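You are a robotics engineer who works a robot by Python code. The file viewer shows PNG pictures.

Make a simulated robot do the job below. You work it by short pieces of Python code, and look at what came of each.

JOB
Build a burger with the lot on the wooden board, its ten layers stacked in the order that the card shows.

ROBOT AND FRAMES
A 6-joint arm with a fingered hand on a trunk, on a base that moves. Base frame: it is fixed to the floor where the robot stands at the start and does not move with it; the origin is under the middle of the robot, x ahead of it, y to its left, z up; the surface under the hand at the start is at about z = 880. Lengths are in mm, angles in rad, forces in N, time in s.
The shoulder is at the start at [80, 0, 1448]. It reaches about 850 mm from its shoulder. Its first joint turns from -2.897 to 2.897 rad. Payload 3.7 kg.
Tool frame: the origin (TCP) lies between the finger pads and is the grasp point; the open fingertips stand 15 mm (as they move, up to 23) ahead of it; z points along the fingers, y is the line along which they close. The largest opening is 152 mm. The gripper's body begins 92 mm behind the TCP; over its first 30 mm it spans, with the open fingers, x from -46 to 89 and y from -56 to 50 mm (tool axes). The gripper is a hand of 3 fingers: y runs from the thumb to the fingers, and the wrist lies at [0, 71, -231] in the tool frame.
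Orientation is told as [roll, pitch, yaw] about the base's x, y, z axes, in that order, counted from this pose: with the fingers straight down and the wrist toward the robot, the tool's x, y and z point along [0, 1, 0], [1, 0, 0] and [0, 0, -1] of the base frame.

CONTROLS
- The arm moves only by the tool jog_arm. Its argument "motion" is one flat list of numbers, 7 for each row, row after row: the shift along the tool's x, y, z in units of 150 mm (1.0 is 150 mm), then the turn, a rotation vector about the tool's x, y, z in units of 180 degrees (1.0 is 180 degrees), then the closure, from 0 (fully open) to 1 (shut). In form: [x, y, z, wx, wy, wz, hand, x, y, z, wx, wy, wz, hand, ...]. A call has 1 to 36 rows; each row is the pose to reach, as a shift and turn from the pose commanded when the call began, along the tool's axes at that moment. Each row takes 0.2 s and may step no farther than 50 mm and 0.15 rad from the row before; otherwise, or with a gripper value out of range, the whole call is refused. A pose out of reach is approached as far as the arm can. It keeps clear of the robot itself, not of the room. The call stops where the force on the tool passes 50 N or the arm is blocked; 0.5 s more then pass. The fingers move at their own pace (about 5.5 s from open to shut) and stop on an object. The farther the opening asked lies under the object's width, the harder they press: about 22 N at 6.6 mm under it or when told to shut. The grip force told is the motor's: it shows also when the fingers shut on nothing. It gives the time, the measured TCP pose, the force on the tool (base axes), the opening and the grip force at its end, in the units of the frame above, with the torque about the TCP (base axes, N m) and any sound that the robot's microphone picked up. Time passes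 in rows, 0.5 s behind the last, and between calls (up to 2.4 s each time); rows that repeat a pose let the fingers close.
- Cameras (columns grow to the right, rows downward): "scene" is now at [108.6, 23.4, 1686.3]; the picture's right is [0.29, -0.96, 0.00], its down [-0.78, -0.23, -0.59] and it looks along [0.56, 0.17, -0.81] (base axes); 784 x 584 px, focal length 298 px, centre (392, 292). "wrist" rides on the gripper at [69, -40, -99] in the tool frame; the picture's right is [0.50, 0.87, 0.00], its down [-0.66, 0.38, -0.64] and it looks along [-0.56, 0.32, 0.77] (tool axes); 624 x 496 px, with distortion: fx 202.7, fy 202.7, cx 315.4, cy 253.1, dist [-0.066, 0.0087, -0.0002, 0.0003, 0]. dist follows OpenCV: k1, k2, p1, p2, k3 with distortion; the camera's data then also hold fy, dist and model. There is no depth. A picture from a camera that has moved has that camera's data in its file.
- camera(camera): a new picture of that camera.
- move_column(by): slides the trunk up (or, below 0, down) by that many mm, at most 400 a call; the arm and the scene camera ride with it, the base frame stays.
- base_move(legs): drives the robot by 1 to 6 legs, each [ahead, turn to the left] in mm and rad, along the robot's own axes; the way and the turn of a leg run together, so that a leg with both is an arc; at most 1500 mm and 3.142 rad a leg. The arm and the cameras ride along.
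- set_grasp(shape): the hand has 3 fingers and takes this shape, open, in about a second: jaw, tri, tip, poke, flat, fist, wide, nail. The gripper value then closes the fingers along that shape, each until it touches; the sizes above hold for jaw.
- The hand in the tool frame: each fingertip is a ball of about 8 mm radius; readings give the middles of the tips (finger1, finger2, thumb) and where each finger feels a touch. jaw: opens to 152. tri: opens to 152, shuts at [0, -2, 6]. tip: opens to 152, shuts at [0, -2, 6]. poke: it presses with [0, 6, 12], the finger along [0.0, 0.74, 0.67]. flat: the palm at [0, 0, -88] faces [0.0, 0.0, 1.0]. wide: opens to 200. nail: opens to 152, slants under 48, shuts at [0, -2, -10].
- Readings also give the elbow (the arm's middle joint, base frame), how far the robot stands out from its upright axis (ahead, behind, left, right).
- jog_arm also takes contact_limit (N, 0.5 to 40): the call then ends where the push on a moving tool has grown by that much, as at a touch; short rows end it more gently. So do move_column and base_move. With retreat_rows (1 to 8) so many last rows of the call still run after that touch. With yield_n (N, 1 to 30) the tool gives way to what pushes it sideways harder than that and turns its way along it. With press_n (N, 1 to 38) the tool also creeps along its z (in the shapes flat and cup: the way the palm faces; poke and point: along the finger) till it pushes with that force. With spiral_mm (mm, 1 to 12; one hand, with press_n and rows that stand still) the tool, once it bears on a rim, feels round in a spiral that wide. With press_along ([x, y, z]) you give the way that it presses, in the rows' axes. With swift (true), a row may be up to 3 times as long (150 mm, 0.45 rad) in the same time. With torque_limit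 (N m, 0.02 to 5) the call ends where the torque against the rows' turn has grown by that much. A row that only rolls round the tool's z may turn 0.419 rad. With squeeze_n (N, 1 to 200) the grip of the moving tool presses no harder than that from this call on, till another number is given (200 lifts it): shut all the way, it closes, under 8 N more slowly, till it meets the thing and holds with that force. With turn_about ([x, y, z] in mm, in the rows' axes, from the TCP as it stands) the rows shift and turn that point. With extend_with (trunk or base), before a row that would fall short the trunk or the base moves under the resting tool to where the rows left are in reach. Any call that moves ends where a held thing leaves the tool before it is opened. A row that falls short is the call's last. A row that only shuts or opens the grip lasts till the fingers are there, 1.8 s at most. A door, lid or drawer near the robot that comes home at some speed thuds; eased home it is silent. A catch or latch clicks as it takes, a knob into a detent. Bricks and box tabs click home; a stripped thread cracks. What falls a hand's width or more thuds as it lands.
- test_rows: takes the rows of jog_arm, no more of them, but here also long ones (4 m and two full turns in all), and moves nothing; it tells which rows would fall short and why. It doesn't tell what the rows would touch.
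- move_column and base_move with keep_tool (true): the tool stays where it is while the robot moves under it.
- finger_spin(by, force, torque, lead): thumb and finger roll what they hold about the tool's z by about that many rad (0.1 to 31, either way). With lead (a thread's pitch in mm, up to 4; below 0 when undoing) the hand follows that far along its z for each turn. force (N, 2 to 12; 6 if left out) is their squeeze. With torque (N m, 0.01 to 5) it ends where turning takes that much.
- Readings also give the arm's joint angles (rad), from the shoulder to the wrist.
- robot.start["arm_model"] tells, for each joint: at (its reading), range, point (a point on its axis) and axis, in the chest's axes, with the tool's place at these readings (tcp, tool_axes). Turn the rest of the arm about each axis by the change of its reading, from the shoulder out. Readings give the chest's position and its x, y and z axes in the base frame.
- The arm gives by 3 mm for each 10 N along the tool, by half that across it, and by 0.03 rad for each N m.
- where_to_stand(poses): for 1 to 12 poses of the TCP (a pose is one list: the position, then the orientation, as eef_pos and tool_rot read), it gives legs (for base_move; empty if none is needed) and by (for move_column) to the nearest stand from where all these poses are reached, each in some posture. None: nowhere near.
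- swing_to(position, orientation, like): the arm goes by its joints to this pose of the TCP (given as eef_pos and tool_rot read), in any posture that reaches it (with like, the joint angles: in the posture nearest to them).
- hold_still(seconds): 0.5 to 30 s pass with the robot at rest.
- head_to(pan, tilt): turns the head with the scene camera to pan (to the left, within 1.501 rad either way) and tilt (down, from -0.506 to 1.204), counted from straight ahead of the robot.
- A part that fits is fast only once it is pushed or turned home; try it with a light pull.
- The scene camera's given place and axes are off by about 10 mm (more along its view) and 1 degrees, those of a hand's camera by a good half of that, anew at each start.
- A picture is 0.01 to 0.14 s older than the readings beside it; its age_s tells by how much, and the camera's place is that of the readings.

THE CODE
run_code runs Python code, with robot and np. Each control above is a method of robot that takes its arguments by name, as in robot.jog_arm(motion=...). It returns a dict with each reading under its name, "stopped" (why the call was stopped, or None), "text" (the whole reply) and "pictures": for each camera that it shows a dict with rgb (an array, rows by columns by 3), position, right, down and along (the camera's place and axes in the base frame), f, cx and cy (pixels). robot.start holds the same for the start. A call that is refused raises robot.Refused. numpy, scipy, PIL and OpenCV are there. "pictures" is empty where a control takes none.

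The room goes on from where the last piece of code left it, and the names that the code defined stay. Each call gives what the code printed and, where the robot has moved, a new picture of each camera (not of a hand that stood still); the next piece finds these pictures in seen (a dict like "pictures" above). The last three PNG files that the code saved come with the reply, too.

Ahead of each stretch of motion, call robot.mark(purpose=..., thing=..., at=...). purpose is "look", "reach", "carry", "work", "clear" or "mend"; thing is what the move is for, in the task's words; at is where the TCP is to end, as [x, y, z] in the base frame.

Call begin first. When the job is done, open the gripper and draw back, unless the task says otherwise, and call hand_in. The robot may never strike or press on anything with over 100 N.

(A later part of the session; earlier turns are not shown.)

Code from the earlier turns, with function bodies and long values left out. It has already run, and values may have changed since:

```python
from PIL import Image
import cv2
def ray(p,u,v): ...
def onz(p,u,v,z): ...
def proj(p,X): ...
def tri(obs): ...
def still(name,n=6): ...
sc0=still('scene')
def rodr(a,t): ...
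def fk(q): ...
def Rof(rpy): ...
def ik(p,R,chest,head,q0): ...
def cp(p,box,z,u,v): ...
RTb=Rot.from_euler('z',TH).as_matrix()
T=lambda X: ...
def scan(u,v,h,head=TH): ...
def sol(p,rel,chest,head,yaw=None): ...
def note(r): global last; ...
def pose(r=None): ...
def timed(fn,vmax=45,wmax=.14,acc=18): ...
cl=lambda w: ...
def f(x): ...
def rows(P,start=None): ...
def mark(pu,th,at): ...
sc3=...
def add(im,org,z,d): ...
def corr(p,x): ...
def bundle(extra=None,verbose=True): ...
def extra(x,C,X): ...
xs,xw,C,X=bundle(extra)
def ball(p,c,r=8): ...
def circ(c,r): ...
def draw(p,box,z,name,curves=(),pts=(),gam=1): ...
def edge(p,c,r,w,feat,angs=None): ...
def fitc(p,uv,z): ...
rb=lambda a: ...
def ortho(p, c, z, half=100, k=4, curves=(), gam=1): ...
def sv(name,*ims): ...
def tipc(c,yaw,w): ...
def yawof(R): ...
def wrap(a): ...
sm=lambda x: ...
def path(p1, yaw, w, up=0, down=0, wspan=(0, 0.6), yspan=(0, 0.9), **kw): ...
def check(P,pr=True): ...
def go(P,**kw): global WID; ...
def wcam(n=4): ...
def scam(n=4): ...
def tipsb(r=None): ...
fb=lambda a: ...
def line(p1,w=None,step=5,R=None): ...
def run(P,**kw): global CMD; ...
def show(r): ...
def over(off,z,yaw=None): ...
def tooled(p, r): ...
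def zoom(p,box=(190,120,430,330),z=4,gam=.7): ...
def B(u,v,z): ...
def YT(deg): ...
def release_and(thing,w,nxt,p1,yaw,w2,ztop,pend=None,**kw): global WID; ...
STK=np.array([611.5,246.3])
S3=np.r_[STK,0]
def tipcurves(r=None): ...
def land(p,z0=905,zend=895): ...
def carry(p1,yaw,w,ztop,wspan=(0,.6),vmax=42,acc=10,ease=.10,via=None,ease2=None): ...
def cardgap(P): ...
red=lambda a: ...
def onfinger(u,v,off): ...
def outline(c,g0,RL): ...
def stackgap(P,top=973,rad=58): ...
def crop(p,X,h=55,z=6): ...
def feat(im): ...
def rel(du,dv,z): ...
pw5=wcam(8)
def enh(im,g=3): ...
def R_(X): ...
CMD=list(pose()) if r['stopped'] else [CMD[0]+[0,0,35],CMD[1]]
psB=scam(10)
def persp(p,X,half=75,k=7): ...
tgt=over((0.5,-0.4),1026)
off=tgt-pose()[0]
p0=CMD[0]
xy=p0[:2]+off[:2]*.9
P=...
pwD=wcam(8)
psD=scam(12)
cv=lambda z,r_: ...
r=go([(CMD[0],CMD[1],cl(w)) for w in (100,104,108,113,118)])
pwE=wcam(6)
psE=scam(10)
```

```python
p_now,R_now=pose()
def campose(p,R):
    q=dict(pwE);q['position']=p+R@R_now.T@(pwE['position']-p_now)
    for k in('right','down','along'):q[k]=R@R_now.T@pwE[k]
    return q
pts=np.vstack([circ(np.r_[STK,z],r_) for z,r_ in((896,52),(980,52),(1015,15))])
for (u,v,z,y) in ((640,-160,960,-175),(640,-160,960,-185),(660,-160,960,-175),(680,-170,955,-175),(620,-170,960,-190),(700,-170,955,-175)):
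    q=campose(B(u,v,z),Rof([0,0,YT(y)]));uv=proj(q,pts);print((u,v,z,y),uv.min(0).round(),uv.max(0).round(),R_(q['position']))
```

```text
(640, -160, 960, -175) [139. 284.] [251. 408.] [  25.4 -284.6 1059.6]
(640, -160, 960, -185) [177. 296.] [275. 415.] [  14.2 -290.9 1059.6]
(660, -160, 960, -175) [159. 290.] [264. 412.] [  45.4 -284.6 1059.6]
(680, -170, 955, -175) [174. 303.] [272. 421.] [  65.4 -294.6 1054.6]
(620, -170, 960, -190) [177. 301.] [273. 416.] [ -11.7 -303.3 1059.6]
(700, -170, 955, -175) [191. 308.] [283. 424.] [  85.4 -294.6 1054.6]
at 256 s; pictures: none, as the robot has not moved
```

```python
for (u,v,z,y) in ((640,-160,960,-142),(640,-160,960,-148),(660,-170,955,-142),(680,-170,955,-142),(620,-180,955,-152),(650,-190,950,-145)):
    q=campose(B(u,v,z),Rof([0,0,YT(y)]));uv=proj(q,pts);print((u,v,z,y),uv.min(0).round(),uv.max(0).round(),R_(q['position']))
te=B(645,-180,960)
P=carry(te,YT(-144),126,1055,wspan=(0,.1),ease=.2,ease2=.04,vmax=34,acc=8)
check(P);print(cardgap(P),stackgap(P,top=1022,rad=54))
```

```text
(640, -160, 960, -142) [-32. 211.] [173. 367.] [  51.8 -252.1 1059.6]
(640, -160, 960, -148) [ 11. 229.] [187. 378.] [  48.5 -259.1 1059.6]
(660, -170, 955, -142) [ -8. 232.] [177. 384.] [  71.8 -262.1 1054.6]
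(680, -170, 955, -142) [ 24. 246.] [189. 391.] [  91.8 -262.1 1054.6]
(620, -180, 955, -152) [-10. 238.] [172. 386.] [  25.9 -283.5 1054.6]
(650, -190, 950, -145) [-23. 243.] [166. 393.] [  60.2 -285.7 1049.6]
[ 657.9   63.4 1001.8] -2.19 120 [ 0.05 -0.08  2.29  0.41 -1.62  2.63] 0.0 [ 371.   19. 1105.]
[ 657.9   63.4 1015.5] -2.19 124 [ 0.05 -0.05  2.32  0.41 -1.67  2.65] 0.0 [ 379.   19. 1105.]
[ 657.9   63.4 1036.8] -2.19 126 [ 0.05 -0.01  2.38  0.41 -1.76  2.69] 0.0 [ 393.   19. 1106.]
[ 662.4   45.9 1054.4] -2.2 126 [ 0.12  0.04  2.4   0.46 -1.85  2.68] 0.0 [ 411.   16. 1108.]
[ 668.1   14.2 1055. ] -2.2 126 [ 0.24  0.07  2.37  0.53 -1.88  2.61] 0.0 [ 419.    8. 1109.]
[ 670.9  -17.9 1055. ] -2.2 126 [ 0.36  0.09  2.33  0.59 -1.91  2.54] 0.0 [ 426.   -1. 1111.]
[ 670.8  -50.2 1055. ] -2.21 126 [ 0.47  0.12  2.3   0.65 -1.95  2.47] 0.0 [ 432.  -12. 1113.]
[ 668.1  -82.3 1055. ] -2.21 126 [ 0.57  0.15  2.26  0.7  -1.98  2.4 ] 0.0 [ 437.  -24. 1115.]
[ 663.  -114.1 1053.1] -2.22 126 [ 0.67  0.18  2.21  0.74 -2.01  2.33] 0.0 [ 439.  -36. 1118.]
[ 656.1 -143.5 1042.2] -2.22 126 [ 0.76  0.19  2.14  0.76 -2.01  2.24] 0.0 [ 437.  -45. 1119.]
[ 649.5 -166.3 1020.7] -2.23 126 [ 0.83  0.18  2.05  0.76 -1.97  2.13] 0.0 [ 430.  -48. 1118.]
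[ 645.8 -177.5  996.2] -2.23 126 [ 0.86  0.16  1.98  0.74 -1.92  2.04] 0.0 [ 424.  -45. 1116.]
[ 645.  -180.   976.7] -2.23 126 [ 0.87  0.14  1.92  0.73 -1.87  1.99] 0.0 [ 419.  -41. 1114.]
[ 645.  -180.   964.6] -2.23 126 [ 0.87  0.13  1.89  0.72 -1.83  1.96] 0.0 [ 416.  -38. 1113.]
[ 645. -180.  960.] -2.23 126 [ 0.87  0.12  1.88  0.72 -1.82  1.95] 0.0 [ 415.  -37. 1113.]
every row is in reach 0.0
[120. 124. 132. 135. 131. 129. 129. 132. 137. 140. 141. 139. 133. 129. 127.] [  3.   5.   8.  17.  17.  24.  44.  66.  90. 113. 132. 142. 144. 144. 144.]
at 256 s; pictures: scene, wrist
```

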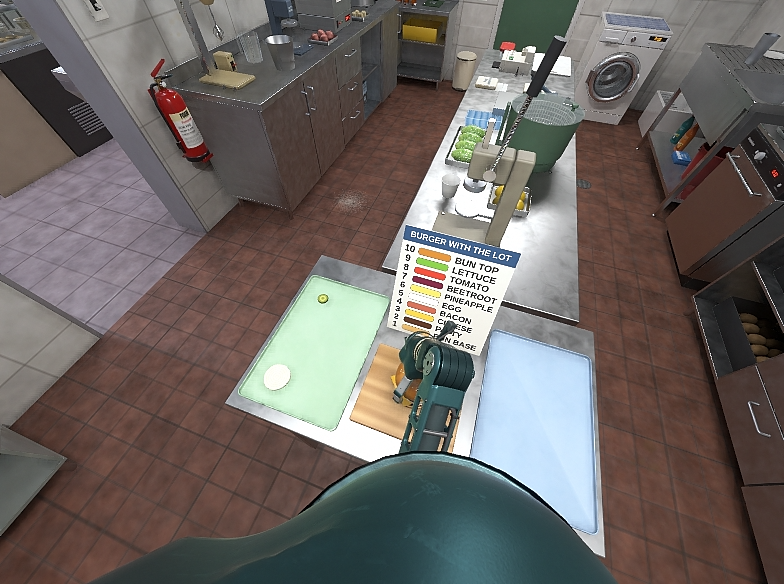

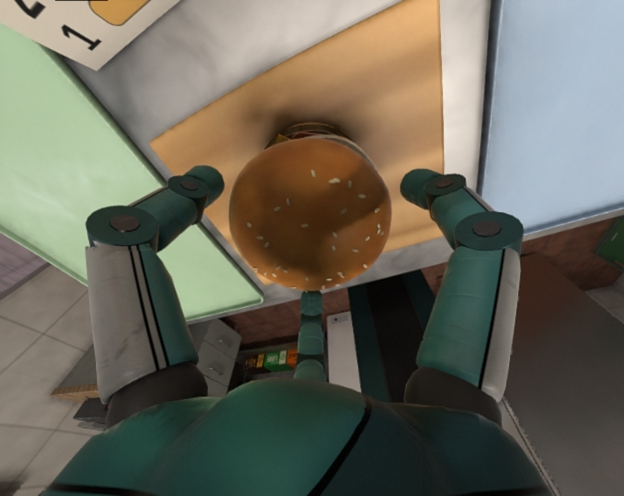

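```python
te=B(652,-140,985)
q=campose(te,Rof([0,0,YT(-192)]));uv=proj(q,pts);print(uv.min(0).round(),uv.max(0).round())
P=carry(te,YT(-192),130,1056,wspan=(0,.08),ease=.2,ease2=.0,vmax=32,acc=7)
print([tuple(int(x) for x in R_(p)) for p,_,_ in P]);print(cardgap(P),stackgap(P,top=1022,rad=54))
assert stackgap(P,top=1022,rad=54).min()>2
mark('clear','bun top',te)
r=go(P)
pwF=wcam(8);psF=scam(12)
sv('a.png',(255*(persp(pwF,np.r_[STK,955],80,7)/255.)**.65).astype(np.uint8))
sv('b.png',ortho(psF,S3,982,80,5,cv(982,52)),crop(psF,np.r_[STK,960],40,10))
```

```text
[218. 281.] [304. 391.]
[(1, 0, 1001), (1, 0, 1013), (1, 0, 1031), (3, -7, 1053), (10, -37, 1056), (13, -67, 1056), (14, -97, 1056), (12, -127, 1055), (8, -156, 1049), (2, -181, 1033), (-1, -196, 1015), (-3, -202, 999), (-4, -203, 989), (-4, -203, 985)]
[120. 122. 128. 134. 124. 117. 115. 116. 118. 126. 132. 132. 131. 130.] [ 4.  7.  8. 19. 18. 18. 18. 25. 39. 55. 67. 72. 74. 74.]
every row is in reach 0.0
{'stopped': None, 't': 259.0, 'eef_pos': [664.2, 48.8, 983.9], 'tool_rot': [-0.003, -0.004, -3.062], 'ft_force': [-0.3, 0.1, 0.3], 'torque': [0.0, -0.01, -0.01], 'width': 129.6, 'grip_force': 0.1, 'fingertips': [[63.9, 36.6, 7.1], [-64.0, 37.2, 6.8], [0.2, -72.5, 5.8]], 'joint angles': [0.637, -0.037, 0.0, 2.168, 0.243, -1.475, 2.824], 'chest position': [267.0, 94.5, 1447.4]}
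at 259 s; pictures: scene, wrist, a.png, b.png
```

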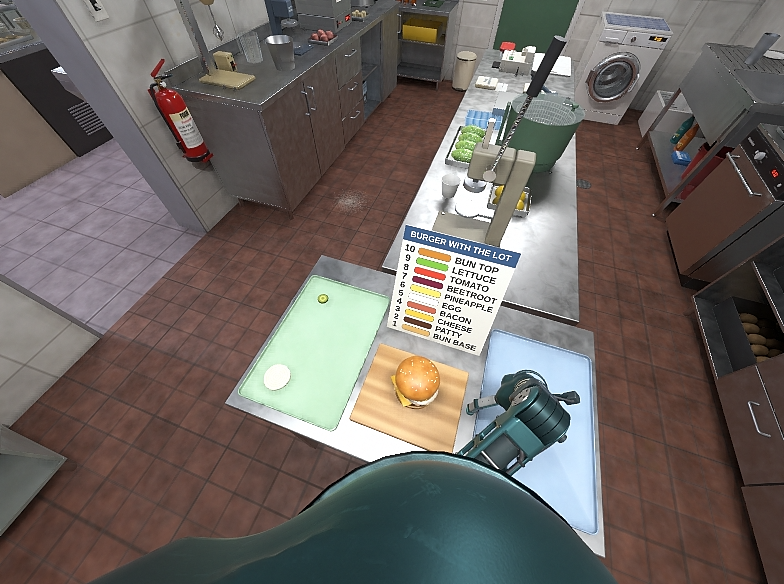

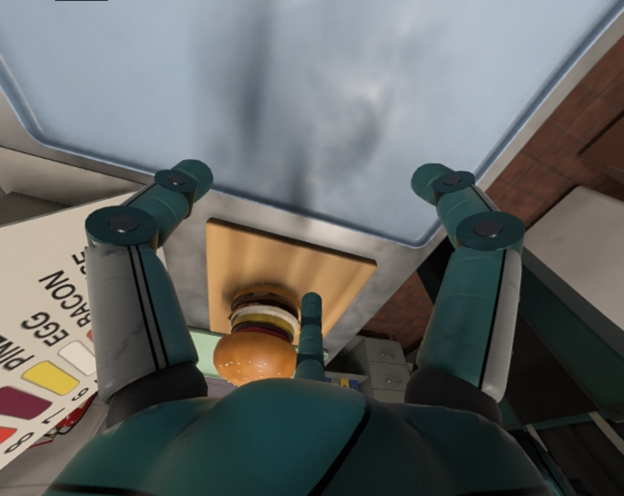

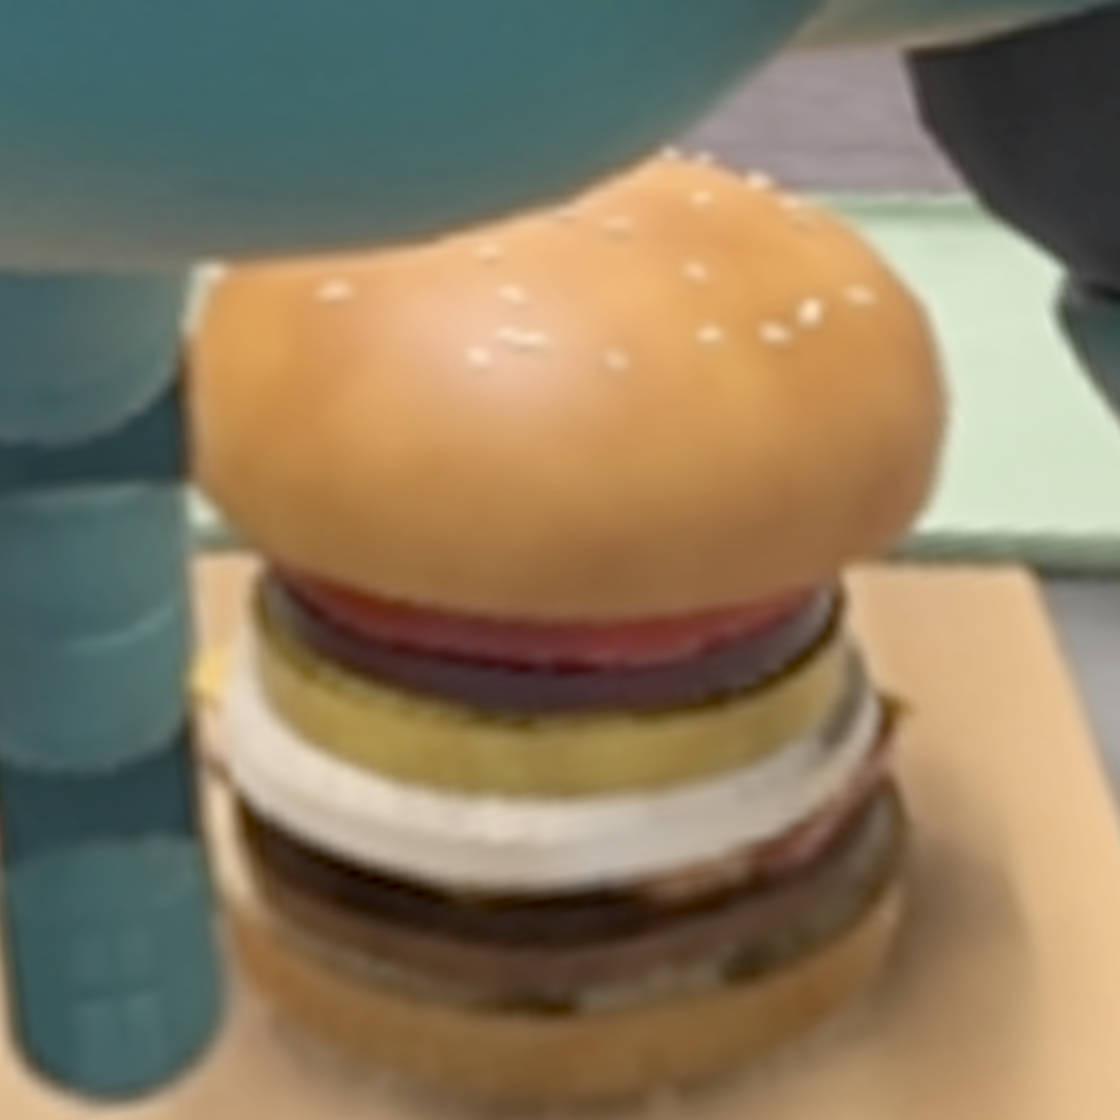

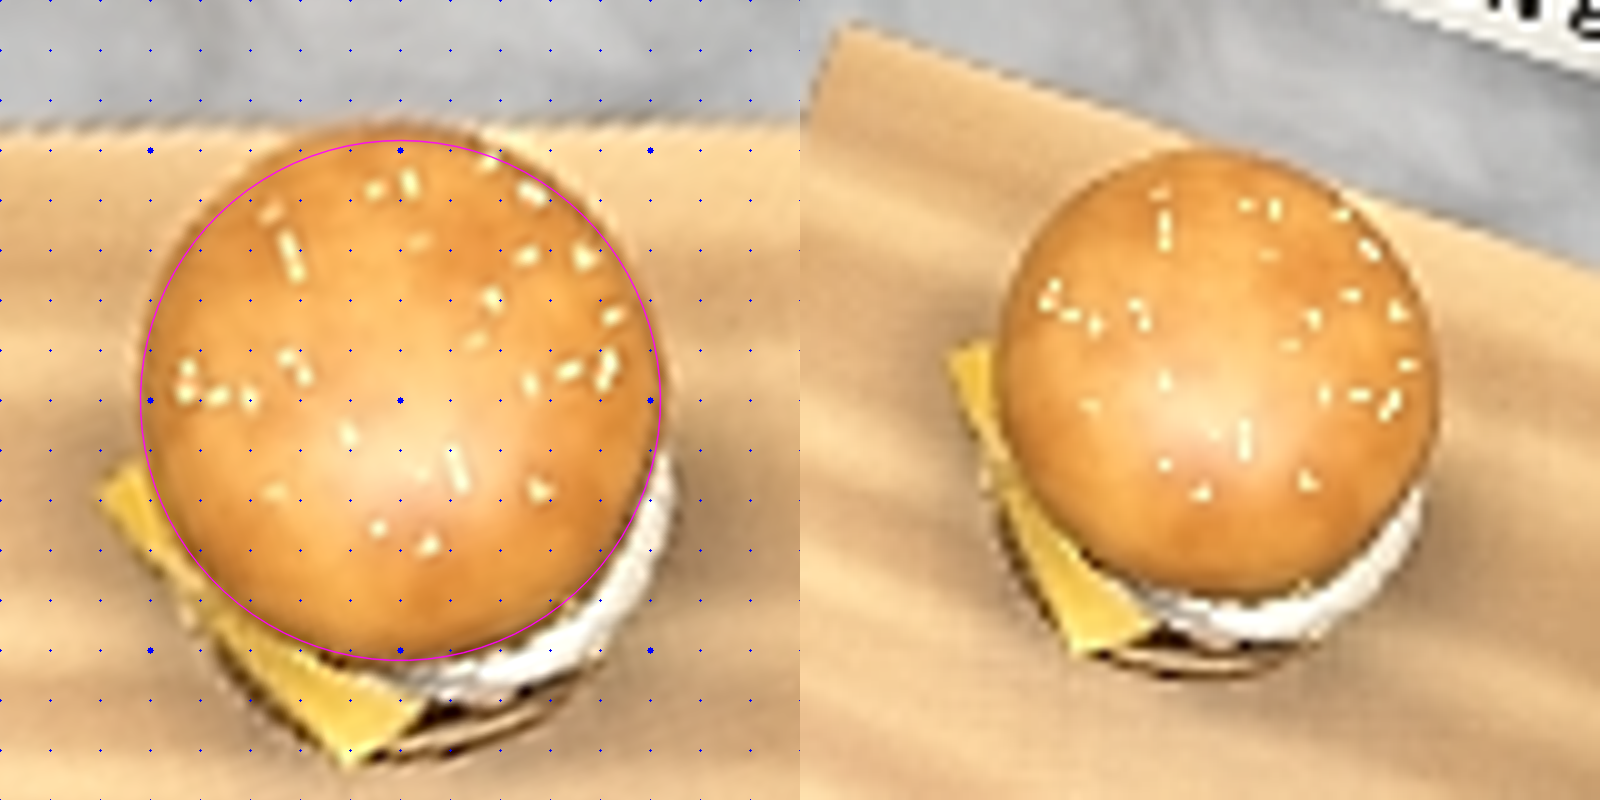

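```python
r=note(robot.hold_still(seconds=3))
pwG=wcam(8);psG=scam(12)
a=persp(pwF,np.r_[STK,955],80,4);b=persp(pwG,np.r_[STK,955],80,4)
g=lambda x:cv2.cvtColor(x,cv2.COLOR_RGB2GRAY).astype(np.float32)
for nm,sl in (('bun',np.s_[130:340,150:560]),('middle',np.s_[350:520,130:530]),('base',np.s_[520:640,130:530])):
    M=np.eye(2,3,dtype=np.float32);_,M=cv2.findTransformECC(g(a)[sl],g(b)[sl],M,cv2.MOTION_TRANSLATION);print(nm,(M[:,2]/4).round(2),'mm')
im=(255*(b/255.)**.6).astype(np.uint8)
sv('a.png',(255*(a/255.)**.6).astype(np.uint8),im)
C=B(700,70,886)
s0=corr(sc3,xs)
sv('b.png',ortho(s0,C,886,520,1)[200:840],ortho(psG,C,886,520,1)[200:840])
```

```text
{'stopped': None, 't': 262.0, 'eef_pos': [664.2, 48.9, 984.2], 'tool_rot': [-0.003, -0.002, -3.062], 'ft_force': [0.3, 0.1, -0.3], 'mean force': [0.21, -0.1, 0.1], 'torque': [0.0, -0.01, 0.04], 'width': 129.6, 'grip_force': 0.1, 'fingertips': [[63.9, 36.6, 7.1], [-64.0, 37.2, 6.8], [0.2, -72.5, 5.8]], 'joint angles': [0.637, -0.038, 0.0, 2.169, 0.243, -1.475, 2.824], 'chest position': [267.0, 94.4, 1447.4]}
bun [-0.03 -0.1 ] mm
middle [-0.02 -0.01] mm
base [-0.07 -0.06] mm
at 262 s; pictures: scene, wrist, a.png
```

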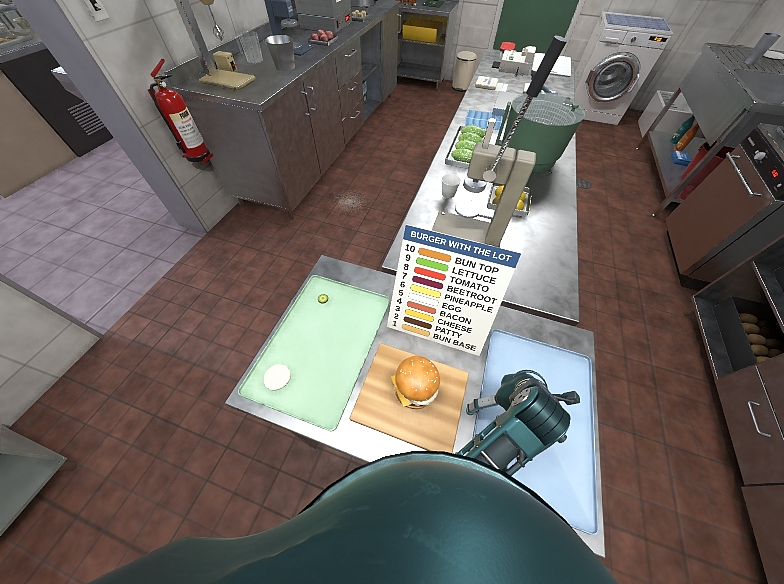

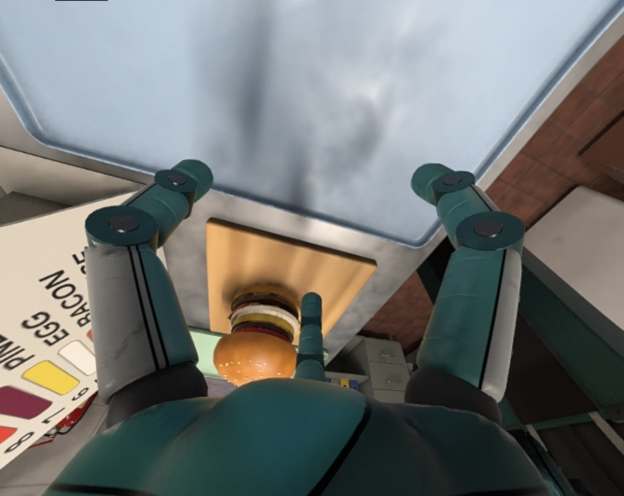

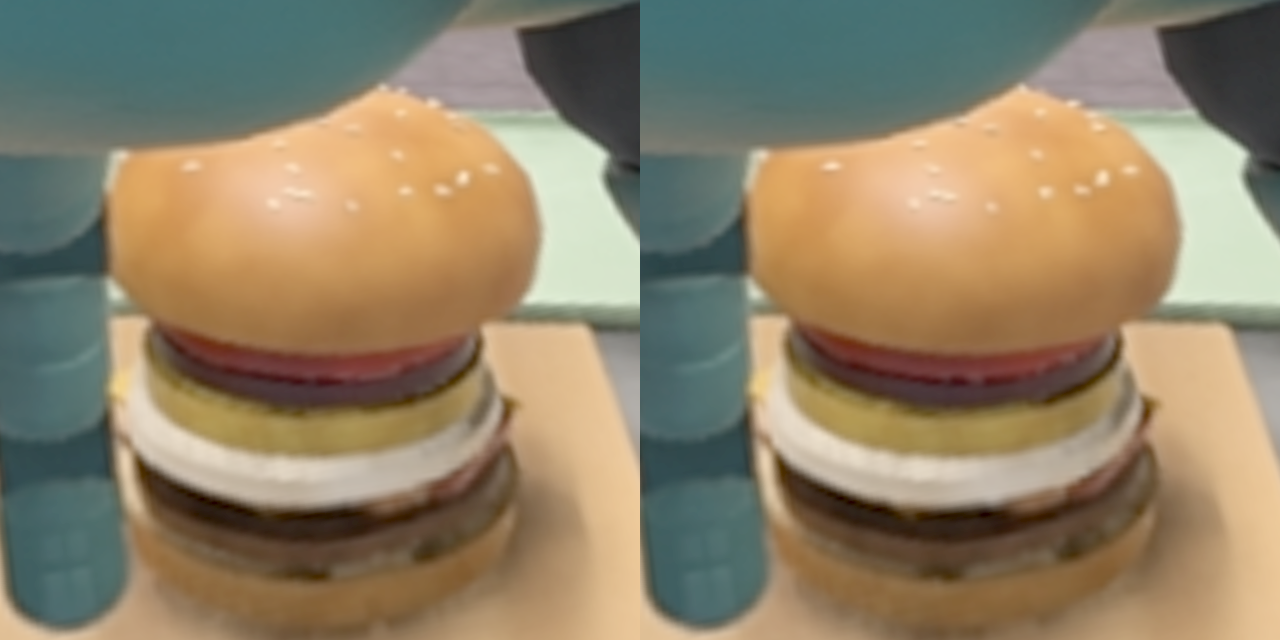

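```python
def plain(p,c,z,half=560,n=760):
    a=(np.arange(n)+.5)/n*2*half-half;V,U=np.meshgrid(-a,-a)
    Xw=np.stack([U.ravel(),V.ravel(),0*U.ravel()],1)@RTb.T+[c[0],c[1],z];uv=proj(p,Xw).astype(np.float32)
    return cv2.remap(p['rgb'],uv[:,0].reshape(n,n),uv[:,1].reshape(n,n),cv2.INTER_CUBIC)[120:580]
Image.fromarray(np.vstack([plain(corr(sc0,xs),C,886),plain(psG,C,886)])).save('cmp.png')
```

```text
at 262 s; pictures: cmp.png
```

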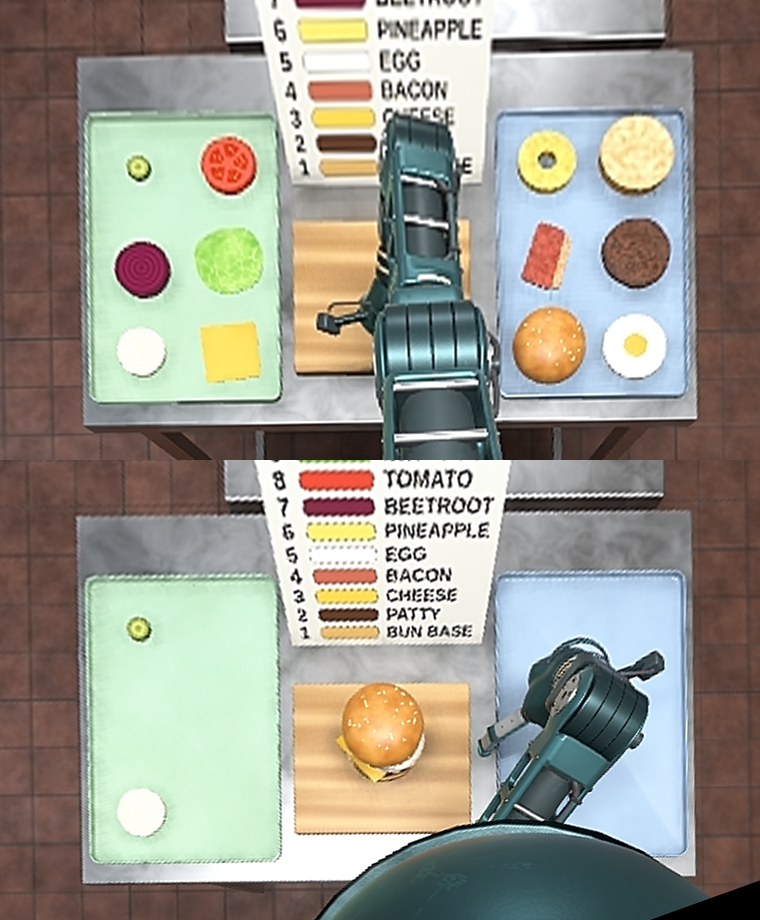

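```python
te=B(635,-205,1045)
P=path(te,YT(-196),140,wspan=(0,.8),yspan=(0,1),vmax=28,acc=8)
mark('clear','burger',te)
r=go(P)
psH=scam(6)
sv('end.png',crop(psH,np.r_[STK,960],50,8))
```

```text
every row is in reach 0.0
{'stopped': None, 't': 263.8, 'eef_pos': [665.2, -18.2, 1044.8], 'tool_rot': [-0.002, -0.001, -3.137], 'ft_force': [-0.5, 0.7, -1.1], 'torque': [0.0, -0.06, 0.0], 'width': 140.1, 'grip_force': 0.1, 'fingertips': [[67.6, 39.1, 6.8], [-67.9, 38.5, 7.4], [-0.1, -77.9, 6.0]], 'joint angles': [0.84, 0.134, 0.0, 2.231, 0.323, -1.726, 2.793], 'chest position': [267.3, 94.3, 1447.4]}
at 264 s; pictures: scene, wrist, end.png
```

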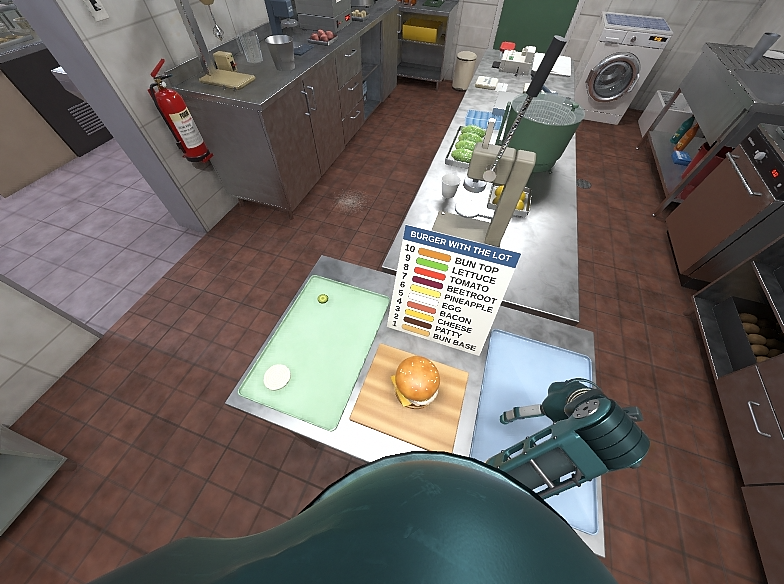

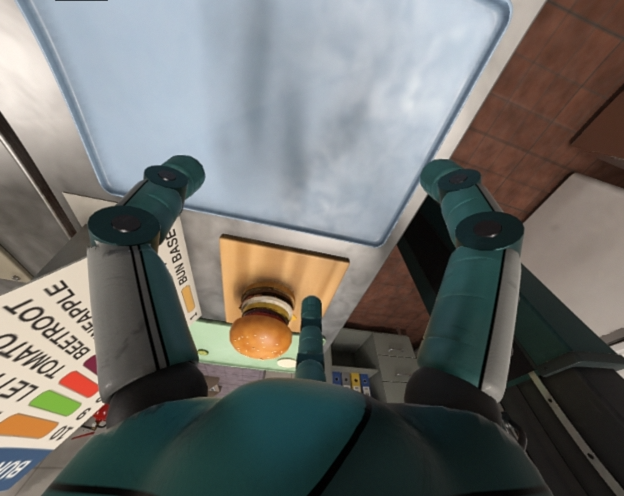

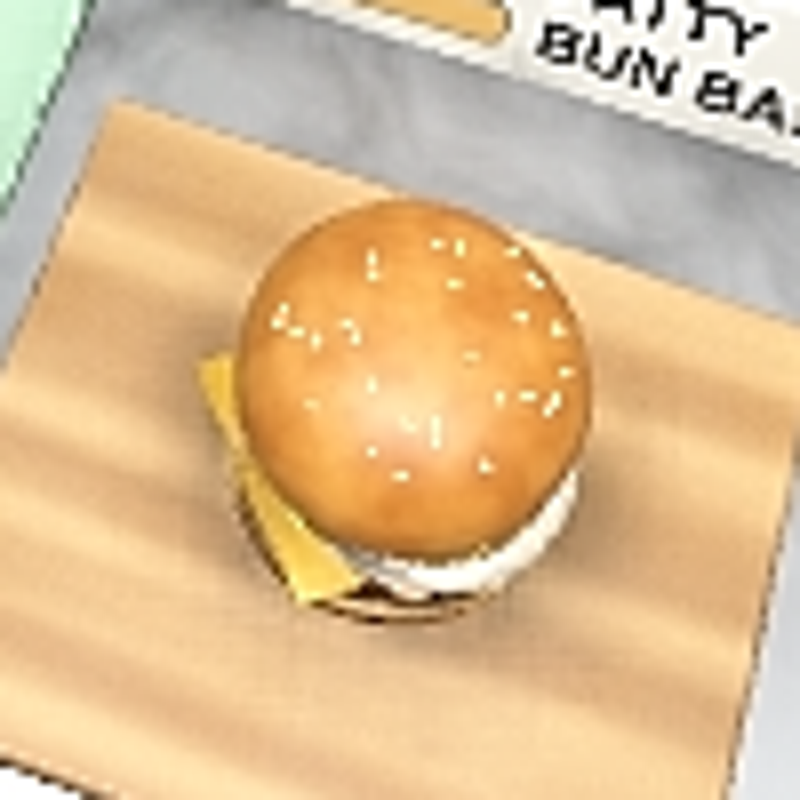

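Request:
hand_in()

```text
Handed in.
```

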